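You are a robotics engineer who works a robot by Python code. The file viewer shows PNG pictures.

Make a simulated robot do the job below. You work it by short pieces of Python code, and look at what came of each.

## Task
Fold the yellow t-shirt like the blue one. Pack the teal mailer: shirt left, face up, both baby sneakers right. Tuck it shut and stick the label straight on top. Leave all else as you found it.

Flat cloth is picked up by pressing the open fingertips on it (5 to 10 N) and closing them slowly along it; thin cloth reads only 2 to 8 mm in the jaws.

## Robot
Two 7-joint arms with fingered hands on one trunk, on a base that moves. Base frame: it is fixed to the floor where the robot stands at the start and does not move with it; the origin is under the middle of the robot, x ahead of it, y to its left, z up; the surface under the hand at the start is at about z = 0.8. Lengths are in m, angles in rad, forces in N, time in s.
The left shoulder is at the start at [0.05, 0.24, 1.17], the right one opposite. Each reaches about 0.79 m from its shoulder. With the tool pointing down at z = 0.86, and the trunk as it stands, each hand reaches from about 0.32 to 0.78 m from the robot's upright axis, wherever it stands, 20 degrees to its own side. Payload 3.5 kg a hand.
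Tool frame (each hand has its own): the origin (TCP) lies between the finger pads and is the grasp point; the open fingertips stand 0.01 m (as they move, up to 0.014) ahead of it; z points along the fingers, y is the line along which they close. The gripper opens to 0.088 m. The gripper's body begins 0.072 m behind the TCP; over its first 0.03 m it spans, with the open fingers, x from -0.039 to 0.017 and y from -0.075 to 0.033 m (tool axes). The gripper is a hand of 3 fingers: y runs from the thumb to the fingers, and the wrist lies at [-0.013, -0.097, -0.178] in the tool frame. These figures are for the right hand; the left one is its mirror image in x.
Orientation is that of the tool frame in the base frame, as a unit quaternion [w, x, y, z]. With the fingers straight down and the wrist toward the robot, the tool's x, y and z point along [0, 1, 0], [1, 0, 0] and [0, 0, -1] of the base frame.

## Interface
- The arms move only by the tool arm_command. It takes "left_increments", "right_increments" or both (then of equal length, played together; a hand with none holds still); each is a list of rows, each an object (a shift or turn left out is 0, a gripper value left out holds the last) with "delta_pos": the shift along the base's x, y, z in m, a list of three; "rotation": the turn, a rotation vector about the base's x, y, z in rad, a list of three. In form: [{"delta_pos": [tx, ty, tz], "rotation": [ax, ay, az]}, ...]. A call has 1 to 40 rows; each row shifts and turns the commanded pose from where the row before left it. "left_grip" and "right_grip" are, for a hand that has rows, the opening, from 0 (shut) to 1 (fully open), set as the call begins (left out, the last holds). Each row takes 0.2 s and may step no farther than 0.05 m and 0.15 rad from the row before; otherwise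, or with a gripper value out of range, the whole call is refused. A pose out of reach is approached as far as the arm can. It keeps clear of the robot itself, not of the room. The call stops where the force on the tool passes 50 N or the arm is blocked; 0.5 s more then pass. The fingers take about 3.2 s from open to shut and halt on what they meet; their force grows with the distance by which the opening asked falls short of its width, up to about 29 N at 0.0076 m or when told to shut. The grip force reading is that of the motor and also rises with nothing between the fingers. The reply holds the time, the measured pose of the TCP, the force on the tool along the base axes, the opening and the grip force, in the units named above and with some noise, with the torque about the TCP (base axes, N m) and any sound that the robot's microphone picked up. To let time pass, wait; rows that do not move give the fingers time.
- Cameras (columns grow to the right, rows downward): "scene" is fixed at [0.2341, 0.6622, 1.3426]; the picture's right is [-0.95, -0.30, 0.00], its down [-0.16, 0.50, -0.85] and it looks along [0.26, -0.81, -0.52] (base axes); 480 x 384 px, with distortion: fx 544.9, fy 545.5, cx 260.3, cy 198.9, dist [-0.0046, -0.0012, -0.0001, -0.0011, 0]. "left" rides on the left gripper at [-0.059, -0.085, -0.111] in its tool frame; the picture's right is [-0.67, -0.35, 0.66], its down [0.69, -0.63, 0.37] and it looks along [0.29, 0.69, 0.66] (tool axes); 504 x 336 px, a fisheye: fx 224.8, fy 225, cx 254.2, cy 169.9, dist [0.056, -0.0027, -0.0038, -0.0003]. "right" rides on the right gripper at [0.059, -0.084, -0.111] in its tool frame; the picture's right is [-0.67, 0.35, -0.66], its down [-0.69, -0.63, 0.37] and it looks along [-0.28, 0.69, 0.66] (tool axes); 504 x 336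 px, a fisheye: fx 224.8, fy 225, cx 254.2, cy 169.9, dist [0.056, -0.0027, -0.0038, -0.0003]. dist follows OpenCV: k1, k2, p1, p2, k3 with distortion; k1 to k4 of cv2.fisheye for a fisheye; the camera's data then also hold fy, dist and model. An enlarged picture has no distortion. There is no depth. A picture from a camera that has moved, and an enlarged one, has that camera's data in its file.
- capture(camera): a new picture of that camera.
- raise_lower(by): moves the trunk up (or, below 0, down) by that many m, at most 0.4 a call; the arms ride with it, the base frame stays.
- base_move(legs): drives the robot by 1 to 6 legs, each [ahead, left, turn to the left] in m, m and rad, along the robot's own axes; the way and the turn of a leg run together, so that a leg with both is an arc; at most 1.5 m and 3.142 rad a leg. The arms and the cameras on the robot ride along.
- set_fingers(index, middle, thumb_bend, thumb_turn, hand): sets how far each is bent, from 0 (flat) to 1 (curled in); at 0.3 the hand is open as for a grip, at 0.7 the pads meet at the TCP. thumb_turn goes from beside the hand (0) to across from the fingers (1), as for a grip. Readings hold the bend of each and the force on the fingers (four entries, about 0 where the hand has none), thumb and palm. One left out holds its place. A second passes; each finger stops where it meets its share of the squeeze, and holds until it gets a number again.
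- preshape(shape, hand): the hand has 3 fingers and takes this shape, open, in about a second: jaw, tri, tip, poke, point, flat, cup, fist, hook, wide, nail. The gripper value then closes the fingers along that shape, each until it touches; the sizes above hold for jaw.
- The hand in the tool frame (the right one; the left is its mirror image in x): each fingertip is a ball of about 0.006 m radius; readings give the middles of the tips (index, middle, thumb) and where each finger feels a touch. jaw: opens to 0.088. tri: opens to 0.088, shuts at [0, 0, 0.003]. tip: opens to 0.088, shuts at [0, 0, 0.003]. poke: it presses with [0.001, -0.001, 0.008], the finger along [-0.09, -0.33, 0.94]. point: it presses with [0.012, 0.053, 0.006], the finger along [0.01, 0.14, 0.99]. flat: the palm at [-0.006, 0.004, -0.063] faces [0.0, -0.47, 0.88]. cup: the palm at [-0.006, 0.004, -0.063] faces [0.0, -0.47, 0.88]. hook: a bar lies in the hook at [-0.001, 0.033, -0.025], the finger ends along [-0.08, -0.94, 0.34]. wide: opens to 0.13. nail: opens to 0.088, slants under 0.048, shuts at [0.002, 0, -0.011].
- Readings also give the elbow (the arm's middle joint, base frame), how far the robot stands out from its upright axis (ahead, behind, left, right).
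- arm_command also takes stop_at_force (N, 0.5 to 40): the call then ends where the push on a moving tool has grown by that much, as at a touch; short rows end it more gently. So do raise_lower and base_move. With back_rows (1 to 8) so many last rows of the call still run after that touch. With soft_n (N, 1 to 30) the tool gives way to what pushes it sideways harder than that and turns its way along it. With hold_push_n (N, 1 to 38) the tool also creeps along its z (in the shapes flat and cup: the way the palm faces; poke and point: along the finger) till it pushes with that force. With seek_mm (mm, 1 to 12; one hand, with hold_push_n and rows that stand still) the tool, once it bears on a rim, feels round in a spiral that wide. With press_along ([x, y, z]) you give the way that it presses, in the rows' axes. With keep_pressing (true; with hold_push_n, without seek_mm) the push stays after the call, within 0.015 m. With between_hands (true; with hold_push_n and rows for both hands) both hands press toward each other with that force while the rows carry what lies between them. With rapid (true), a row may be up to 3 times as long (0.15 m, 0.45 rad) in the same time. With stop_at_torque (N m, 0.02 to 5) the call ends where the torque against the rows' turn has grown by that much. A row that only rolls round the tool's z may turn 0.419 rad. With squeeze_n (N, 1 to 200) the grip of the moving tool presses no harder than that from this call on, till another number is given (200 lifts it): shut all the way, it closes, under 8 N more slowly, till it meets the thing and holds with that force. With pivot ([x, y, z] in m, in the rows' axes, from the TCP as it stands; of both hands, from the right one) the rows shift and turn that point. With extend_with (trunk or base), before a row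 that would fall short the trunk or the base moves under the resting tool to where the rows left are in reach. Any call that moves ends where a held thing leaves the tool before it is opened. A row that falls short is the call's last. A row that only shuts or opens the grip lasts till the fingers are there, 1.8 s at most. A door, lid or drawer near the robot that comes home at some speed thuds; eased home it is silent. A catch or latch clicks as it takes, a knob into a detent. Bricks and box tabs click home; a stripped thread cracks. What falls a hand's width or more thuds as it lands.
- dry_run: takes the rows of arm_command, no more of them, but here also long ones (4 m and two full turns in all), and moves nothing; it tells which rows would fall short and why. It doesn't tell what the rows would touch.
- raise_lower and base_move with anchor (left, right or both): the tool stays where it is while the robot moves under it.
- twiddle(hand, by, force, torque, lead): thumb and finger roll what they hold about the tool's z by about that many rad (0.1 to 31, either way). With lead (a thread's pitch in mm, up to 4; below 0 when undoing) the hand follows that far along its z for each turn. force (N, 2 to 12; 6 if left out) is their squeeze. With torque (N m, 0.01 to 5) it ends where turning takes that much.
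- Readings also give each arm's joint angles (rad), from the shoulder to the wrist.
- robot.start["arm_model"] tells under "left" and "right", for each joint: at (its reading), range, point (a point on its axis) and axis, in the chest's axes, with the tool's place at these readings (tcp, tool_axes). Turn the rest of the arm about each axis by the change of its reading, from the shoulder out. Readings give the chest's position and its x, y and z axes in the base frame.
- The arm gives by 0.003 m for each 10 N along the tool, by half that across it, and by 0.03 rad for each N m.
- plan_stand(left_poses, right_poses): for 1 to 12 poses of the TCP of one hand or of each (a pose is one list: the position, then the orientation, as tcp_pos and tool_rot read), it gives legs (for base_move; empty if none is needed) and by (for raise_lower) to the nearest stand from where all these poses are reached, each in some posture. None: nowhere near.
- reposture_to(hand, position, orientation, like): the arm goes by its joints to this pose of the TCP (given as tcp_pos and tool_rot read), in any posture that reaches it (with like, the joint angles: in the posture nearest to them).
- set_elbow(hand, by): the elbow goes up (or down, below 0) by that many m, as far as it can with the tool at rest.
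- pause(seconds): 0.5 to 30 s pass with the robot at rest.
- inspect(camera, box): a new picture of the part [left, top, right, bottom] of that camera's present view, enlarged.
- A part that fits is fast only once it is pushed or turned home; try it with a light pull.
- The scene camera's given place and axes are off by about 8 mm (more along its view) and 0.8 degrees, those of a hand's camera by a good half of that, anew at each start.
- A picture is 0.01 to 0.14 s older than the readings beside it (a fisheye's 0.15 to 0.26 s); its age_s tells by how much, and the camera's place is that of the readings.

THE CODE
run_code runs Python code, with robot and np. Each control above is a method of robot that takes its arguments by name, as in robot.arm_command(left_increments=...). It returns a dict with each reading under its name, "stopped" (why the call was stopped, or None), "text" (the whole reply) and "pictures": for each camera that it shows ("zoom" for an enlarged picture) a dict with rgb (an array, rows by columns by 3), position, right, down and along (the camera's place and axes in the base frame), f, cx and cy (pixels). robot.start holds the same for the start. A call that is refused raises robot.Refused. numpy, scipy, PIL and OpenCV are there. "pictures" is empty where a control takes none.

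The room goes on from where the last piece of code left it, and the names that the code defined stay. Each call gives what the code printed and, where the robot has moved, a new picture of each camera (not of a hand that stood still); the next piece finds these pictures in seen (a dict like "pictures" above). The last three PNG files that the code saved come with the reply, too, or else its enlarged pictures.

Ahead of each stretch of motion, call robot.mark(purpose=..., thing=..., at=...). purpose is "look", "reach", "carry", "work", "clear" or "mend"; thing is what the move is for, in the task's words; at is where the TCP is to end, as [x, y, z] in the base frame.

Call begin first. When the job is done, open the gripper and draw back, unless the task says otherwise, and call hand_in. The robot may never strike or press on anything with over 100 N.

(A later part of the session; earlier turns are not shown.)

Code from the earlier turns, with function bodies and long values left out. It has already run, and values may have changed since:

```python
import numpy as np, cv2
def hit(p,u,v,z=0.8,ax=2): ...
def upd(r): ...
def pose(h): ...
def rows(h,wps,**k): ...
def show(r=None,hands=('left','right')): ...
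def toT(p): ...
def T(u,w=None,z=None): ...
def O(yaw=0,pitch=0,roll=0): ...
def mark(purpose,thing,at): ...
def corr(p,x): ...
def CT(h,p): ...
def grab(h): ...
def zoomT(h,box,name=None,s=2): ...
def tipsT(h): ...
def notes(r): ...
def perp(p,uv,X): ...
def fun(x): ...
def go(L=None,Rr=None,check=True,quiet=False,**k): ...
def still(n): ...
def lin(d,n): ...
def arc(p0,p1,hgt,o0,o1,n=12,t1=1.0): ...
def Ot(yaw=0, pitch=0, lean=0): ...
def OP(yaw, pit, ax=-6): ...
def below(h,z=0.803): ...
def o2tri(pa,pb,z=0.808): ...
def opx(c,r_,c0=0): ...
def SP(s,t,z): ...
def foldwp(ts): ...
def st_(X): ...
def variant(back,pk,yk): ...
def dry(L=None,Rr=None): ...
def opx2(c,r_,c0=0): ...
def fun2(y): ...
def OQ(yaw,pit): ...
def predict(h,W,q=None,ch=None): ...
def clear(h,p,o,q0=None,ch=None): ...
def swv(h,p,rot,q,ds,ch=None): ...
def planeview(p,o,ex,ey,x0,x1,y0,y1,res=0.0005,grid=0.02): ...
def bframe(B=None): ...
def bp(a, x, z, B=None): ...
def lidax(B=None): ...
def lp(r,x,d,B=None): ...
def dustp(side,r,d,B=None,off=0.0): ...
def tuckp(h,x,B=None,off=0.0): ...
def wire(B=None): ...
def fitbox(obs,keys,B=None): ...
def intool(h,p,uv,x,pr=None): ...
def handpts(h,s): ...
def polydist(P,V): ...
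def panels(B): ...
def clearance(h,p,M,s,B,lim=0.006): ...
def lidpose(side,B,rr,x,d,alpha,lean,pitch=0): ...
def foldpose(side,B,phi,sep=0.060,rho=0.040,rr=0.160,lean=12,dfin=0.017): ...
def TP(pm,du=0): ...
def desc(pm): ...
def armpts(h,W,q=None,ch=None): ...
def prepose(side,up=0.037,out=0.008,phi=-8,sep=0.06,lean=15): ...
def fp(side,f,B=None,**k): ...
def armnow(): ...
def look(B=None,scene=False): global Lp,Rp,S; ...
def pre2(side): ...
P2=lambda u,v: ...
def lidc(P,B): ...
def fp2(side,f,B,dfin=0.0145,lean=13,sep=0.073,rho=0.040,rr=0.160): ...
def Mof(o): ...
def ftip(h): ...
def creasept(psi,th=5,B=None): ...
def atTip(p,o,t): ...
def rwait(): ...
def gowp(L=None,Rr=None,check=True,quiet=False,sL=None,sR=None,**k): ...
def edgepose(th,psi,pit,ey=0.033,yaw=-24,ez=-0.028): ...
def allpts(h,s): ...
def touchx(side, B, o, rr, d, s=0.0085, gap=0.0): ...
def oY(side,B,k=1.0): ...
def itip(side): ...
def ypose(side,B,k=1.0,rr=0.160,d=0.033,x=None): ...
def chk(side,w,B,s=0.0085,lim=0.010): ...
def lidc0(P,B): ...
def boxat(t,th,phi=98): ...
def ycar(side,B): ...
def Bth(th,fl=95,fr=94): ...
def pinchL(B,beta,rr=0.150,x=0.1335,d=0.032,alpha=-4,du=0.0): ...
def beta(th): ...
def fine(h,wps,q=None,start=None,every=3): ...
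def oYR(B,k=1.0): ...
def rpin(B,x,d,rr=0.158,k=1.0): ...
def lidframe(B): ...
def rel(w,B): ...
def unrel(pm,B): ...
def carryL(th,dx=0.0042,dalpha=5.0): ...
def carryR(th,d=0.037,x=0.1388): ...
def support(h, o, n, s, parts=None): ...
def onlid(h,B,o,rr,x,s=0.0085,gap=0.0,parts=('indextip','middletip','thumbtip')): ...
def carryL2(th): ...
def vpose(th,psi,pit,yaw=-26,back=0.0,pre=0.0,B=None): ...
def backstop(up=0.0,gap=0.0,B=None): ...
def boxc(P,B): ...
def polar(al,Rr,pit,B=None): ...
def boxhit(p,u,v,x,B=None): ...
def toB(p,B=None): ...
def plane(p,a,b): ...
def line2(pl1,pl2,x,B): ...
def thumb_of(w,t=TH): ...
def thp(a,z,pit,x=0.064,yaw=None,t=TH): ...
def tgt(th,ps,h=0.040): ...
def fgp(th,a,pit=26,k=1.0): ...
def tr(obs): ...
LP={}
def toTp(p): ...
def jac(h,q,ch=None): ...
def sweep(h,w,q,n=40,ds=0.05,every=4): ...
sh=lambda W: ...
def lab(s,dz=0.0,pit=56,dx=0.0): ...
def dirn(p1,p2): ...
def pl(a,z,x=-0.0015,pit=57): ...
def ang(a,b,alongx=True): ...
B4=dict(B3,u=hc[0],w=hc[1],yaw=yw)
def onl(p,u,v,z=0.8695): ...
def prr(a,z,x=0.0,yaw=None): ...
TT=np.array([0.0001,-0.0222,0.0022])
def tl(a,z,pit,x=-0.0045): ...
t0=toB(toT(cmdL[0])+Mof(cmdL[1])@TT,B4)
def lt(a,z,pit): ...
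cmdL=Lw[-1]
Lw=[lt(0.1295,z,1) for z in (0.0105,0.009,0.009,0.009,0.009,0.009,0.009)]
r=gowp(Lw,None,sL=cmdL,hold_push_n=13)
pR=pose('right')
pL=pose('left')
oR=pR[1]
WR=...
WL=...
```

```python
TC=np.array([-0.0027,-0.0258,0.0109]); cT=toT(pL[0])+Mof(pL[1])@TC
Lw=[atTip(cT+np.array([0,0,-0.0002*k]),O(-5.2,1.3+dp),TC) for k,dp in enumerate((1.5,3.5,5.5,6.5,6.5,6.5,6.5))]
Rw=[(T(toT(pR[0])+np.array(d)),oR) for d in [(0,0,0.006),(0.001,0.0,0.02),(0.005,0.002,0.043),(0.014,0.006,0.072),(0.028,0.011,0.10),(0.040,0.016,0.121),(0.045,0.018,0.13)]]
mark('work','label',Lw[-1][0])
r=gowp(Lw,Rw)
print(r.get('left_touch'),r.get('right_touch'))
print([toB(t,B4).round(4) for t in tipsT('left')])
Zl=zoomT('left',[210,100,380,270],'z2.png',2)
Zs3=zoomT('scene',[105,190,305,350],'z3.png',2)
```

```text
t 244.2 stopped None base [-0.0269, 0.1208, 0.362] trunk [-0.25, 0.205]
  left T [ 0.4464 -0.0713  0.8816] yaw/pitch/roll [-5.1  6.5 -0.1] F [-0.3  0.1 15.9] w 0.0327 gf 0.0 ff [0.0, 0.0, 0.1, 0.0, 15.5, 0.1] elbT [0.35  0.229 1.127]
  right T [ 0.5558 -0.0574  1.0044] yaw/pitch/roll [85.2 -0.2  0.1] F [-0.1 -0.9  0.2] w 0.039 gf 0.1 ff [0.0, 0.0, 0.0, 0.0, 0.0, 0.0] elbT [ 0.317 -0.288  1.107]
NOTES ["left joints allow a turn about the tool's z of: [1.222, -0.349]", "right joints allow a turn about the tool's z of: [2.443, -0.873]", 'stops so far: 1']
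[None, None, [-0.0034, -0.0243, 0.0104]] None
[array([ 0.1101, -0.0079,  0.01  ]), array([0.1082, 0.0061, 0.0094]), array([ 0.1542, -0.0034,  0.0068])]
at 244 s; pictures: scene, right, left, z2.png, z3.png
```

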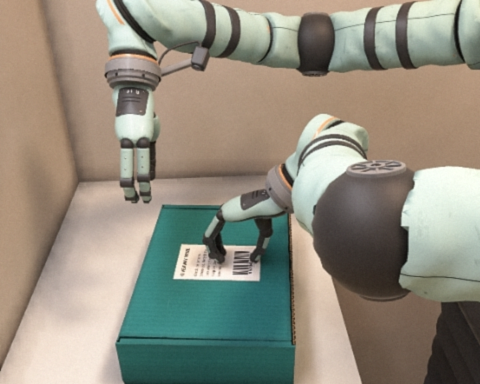

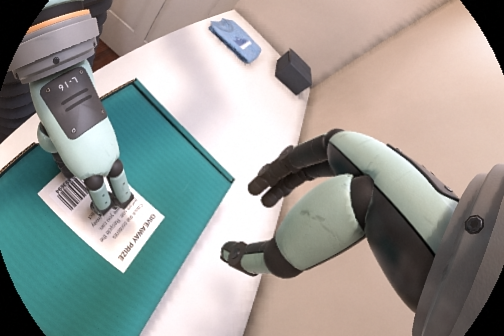

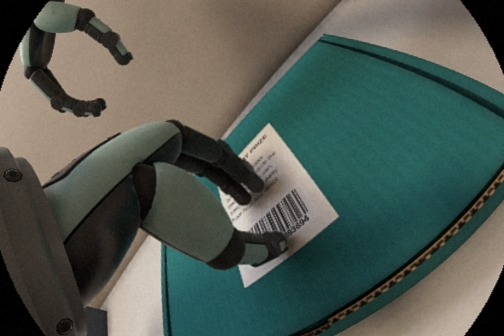

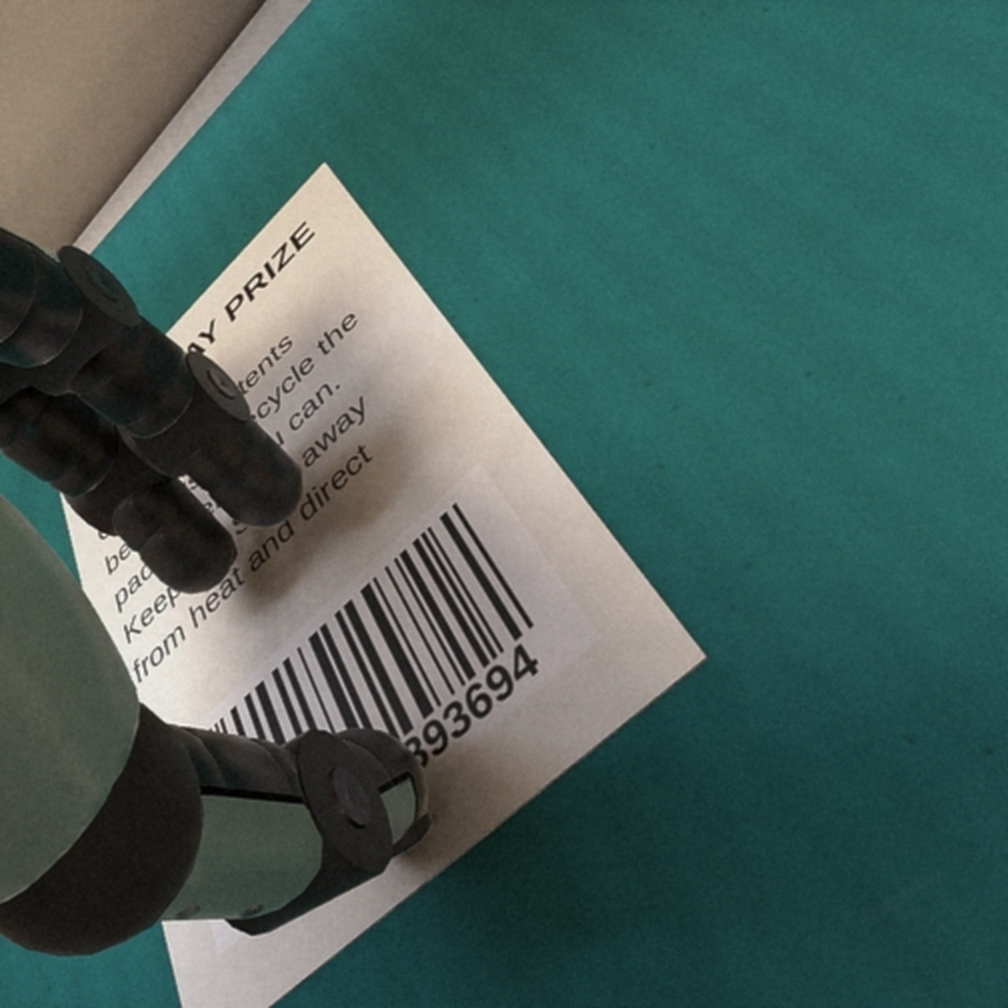

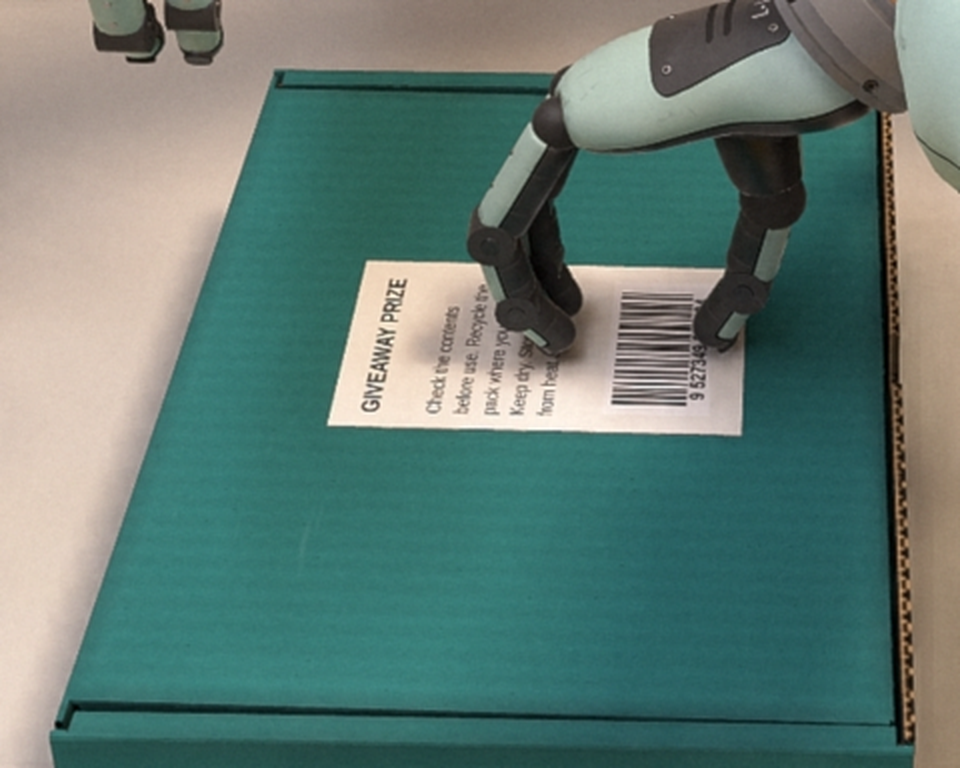

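```python
WL=[(T(0.446,-0.070,0.905),O(-5,8)),(T(0.455,-0.03,0.955),O(-4,15)),(T(0.49,0.11,0.985),O(0,28)),(T(0.51,0.21,0.99),O(2,36))]
print(armpts('left',WL)[0])
mark('clear','teal mailer',WL[-1][0])
pR=pose('right')
inc=rows('left',WL,step=0.03)
print(robot.dry_run(left_increments=inc)['text'].split('\n')[0])
r=upd(robot.arm_command(left_increments=inc,right_increments=[{'delta_pos':[0,0,0]} for _ in inc],left_grip=1.0,right_grip=0.7)); show(); notes(r)
Zs3=zoomT('scene',[105,190,315,384],'z3.png',2)
Zr=zoomT('right',[0,60,260,336],'z.png',2)
Zd=zoomT('right',[195,0,325,110],'z2.png',2)
```

```text
[[ 0.354  0.23   1.14   0.138 -0.047  1.418  1.233 -1.78   0.003  0.   ]
 [ 0.371  0.265  1.173  0.172 -0.008  1.665  1.271 -1.944  0.011  0.   ]
 [ 0.381  0.387  1.192  0.297  0.123  2.093  1.11  -2.121  0.014  0.   ]
 [ 0.358  0.472  1.205  0.388  0.216  2.265  0.826 -2.061  0.01   0.   ]]
every row is in reach
t 247.8 stopped None base [-0.0269, 0.1208, 0.362] trunk [-0.25, 0.205]
  left T [0.5115 0.2108 0.9841] yaw/pitch/roll [ 2.  36.6  0. ] F [ 0.1 -1.   0.1] w 0.0878 gf 0.1 ff [0.0, 0.1, 0.0, 0.1, 0.1, 0.1] elbT [0.351 0.489 1.162]
  right T [ 0.5559 -0.0575  1.0045] yaw/pitch/roll [85.2 -0.2  0.1] F [-0.2 -1.2 -0.6] w 0.0897 gf 0.0 ff [0.0, 0.1, 0.1, 0.0, 0.0, 0.0] elbT [ 0.316 -0.29   1.107]
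NOTES ["left joints allow a turn about the tool's z of: [3.84, -1.396]", "right joints allow a turn about the tool's z of: [2.443, -0.873]", 'stops so far: 1']
at 248 s; pictures: scene, right, left, z3.png, z.png, z2.png
```

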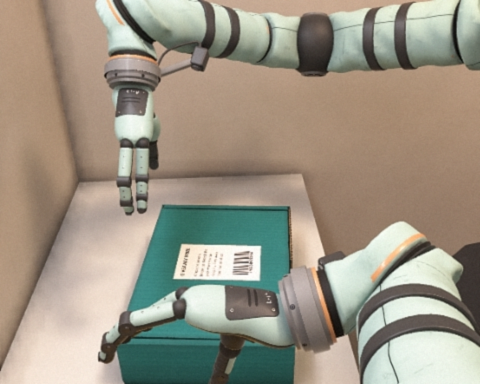

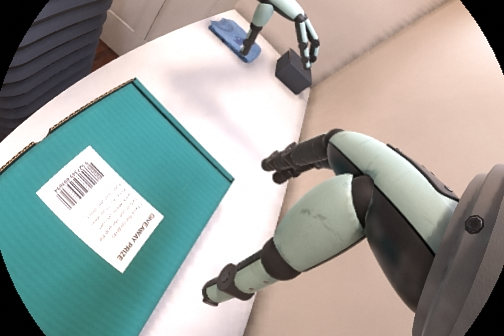

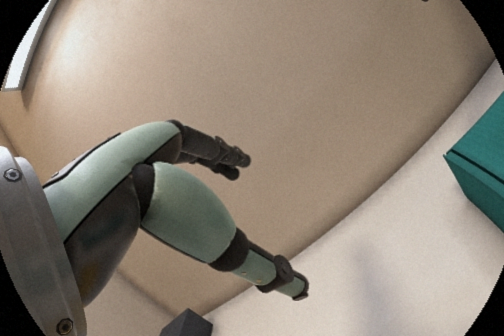

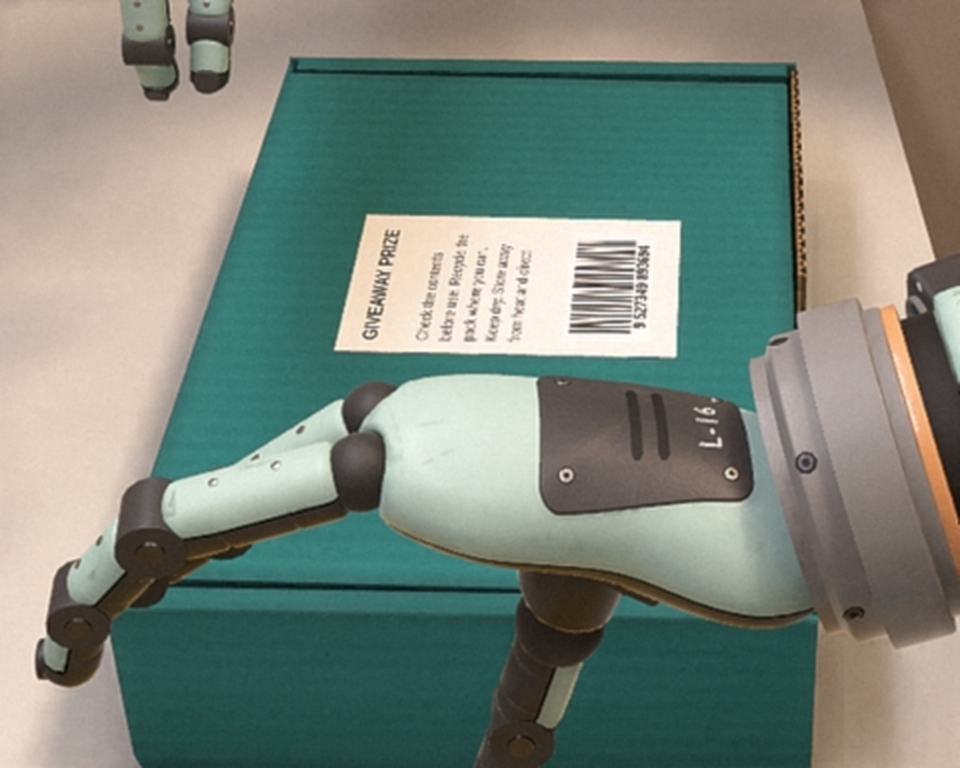

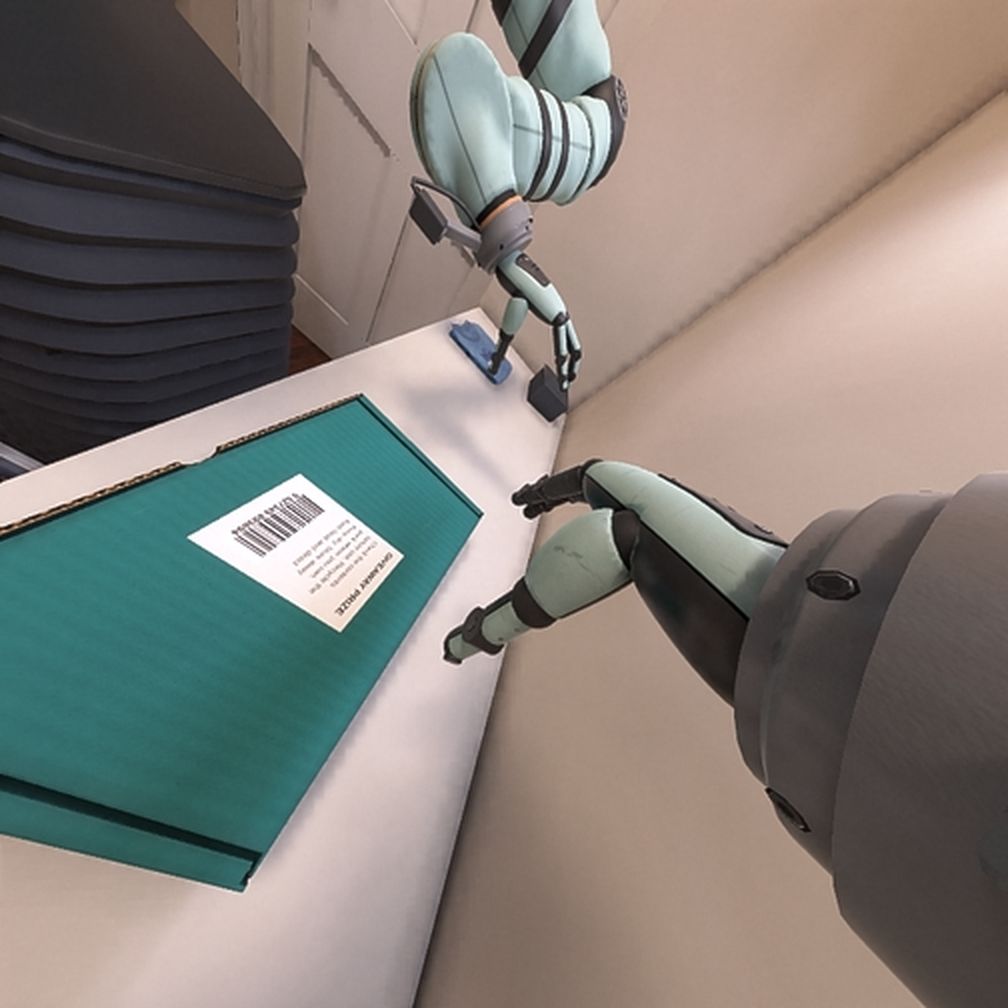

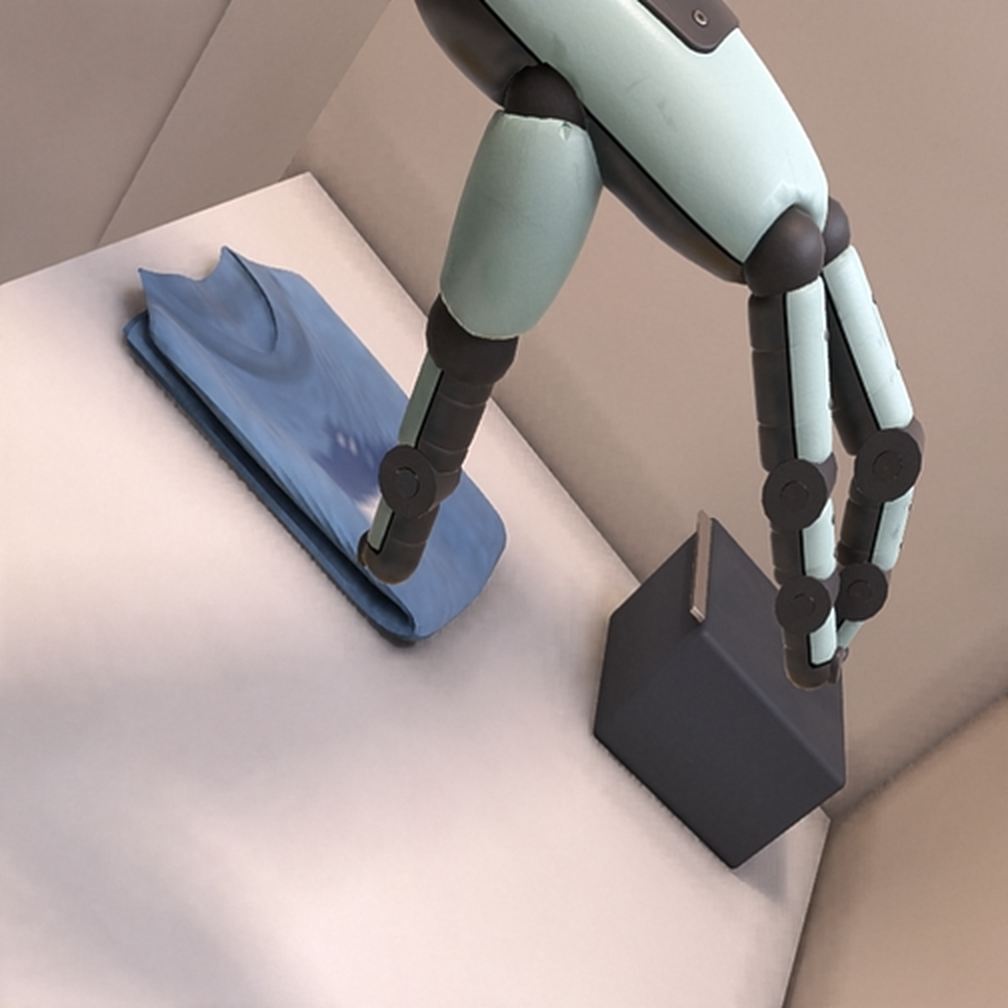

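```python
cs={'FR':[(Zs3,367,213),(Zr,341,633)],'FL':[(Zs3,333,350),(Zr,405,556)],'NL':[(Zs3,677,358),(Zr,301,474)],'NR':[(Zs3,681,221),(Zr,187,537)]}
Lc={}
for k,o in cs.items():
    X,e=tr(o); Lc[k]=toB(X,B4); print(k,Lc[k].round(4),e)
bx={'BR':[(Zs3,290,58),(Zr,244,891)]}
print('box BR',toB(tr(bx['BR'])[0],B4).round(4))
for nm,u,v in [('BL',483,514),('FL',360,393),('BR',244,891)]: print(nm,toB(hit(Zr,*P2(u,v),0.870),B4).round(4))
print('label yaw vs box',ang(Lc['FR'][:2],Lc['FL'][:2]),ang(Lc['NR'][:2],Lc['NL'][:2]),ang(Lc['FL'][:2],Lc['NL'][:2],False),ang(Lc['FR'][:2],Lc['NR'][:2],False))
print('dispenser',hit(Zd,*P2(594,735),0.801).round(3),hit(Zd,*P2(735,868),0.801).round(3),'was',LP['bFR'].round(3),LP['bBR'].round(3))
print('blue shirt',hit(Zd,*P2(410,642),0.805).round(3),hit(Zd,*P2(123,332),0.805).round(3))
Ze=zoomT('right',[25,135,175,285],'z.png',2)
Zf=zoomT('scene',[165,225,275,300],'z2.png',2)
```

```text
FR [ 0.0488 -0.0407  0.0006] [0.3 0.3]
FL [0.0487 0.0364 0.0003] [0.2 0.2]
NL [ 0.1636  0.0363 -0.0016] [0.2 0.2]
NR [ 0.1637 -0.0403 -0.0012] [0.2 0.2]
box BR [ 0.0017 -0.1491 -0.001 ]
BL [ 0.0019  0.1498 -0.001 ]
FL [ 0.2076  0.1499 -0.001 ]
BR [ 0.0017 -0.1491 -0.001 ]
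label yaw vs box -0.11 -0.09 0.02 -0.2
dispenser [0.581 0.576 0.801] [0.687 0.604 0.801] was [0.58  0.574 0.8  ] [0.68  0.59  0.804]
blue shirt [0.487 0.484 0.805] [0.332 0.474 0.805]
at 248 s; pictures: z.png, z2.png
```

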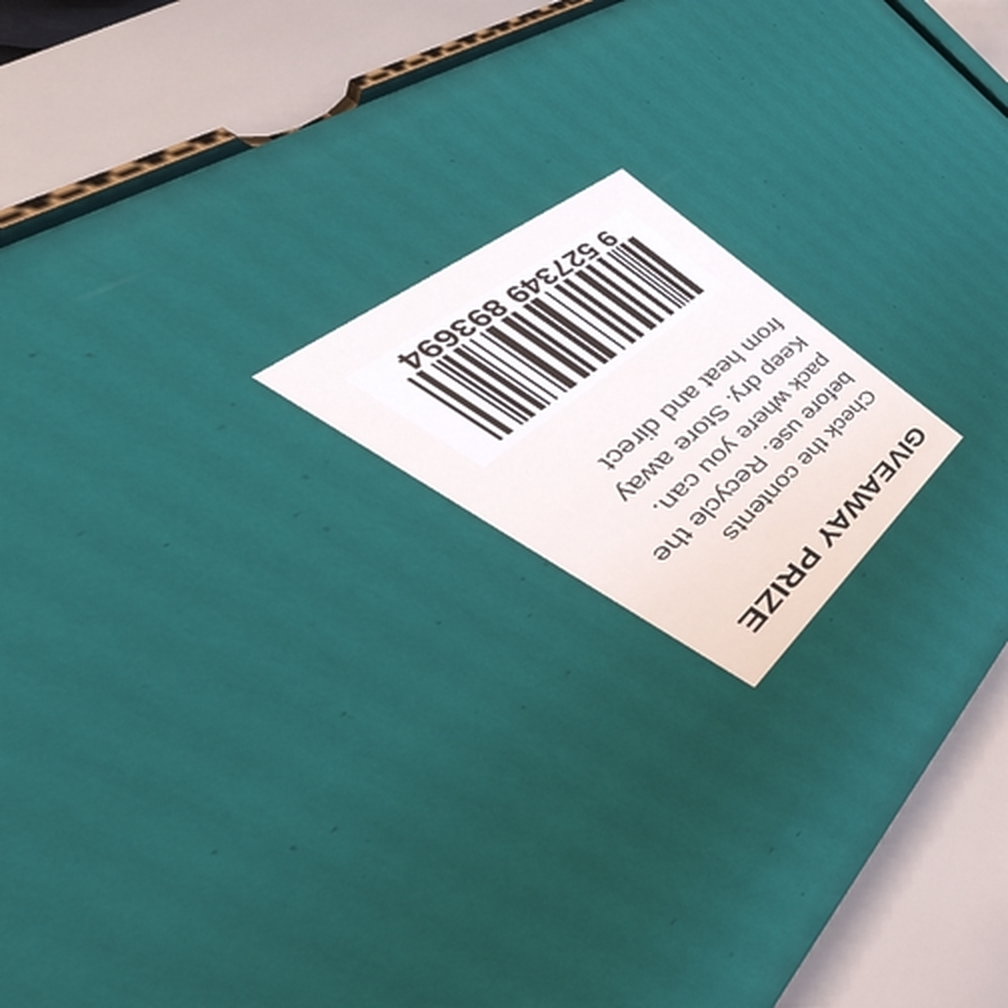

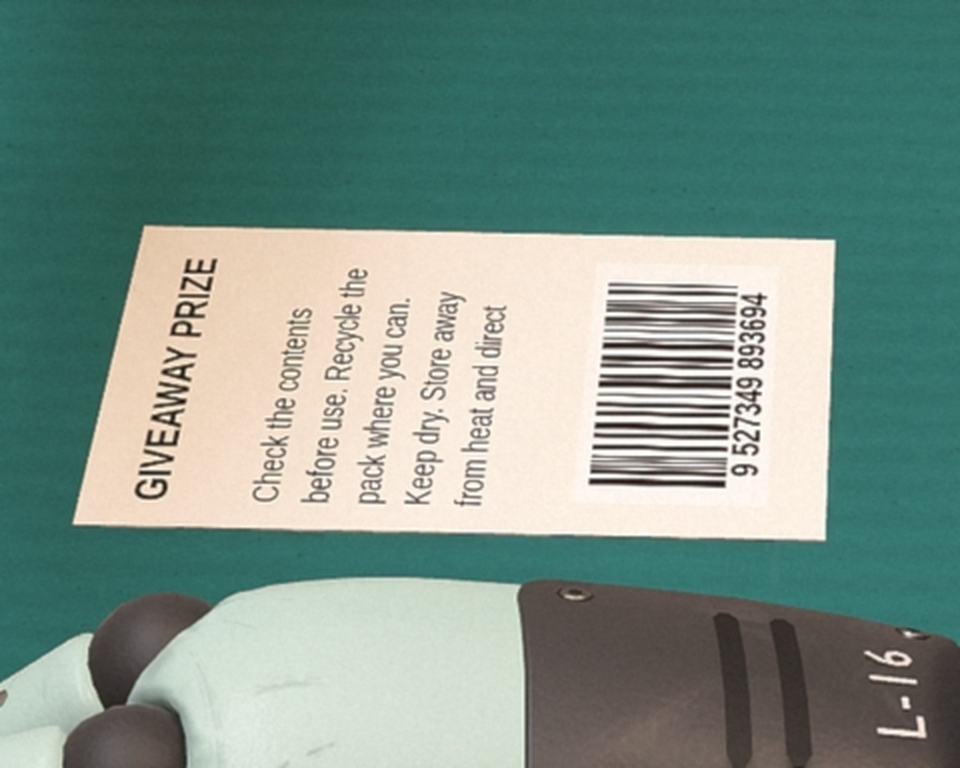

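Request:
hand_in()

```text
Handed in.
```

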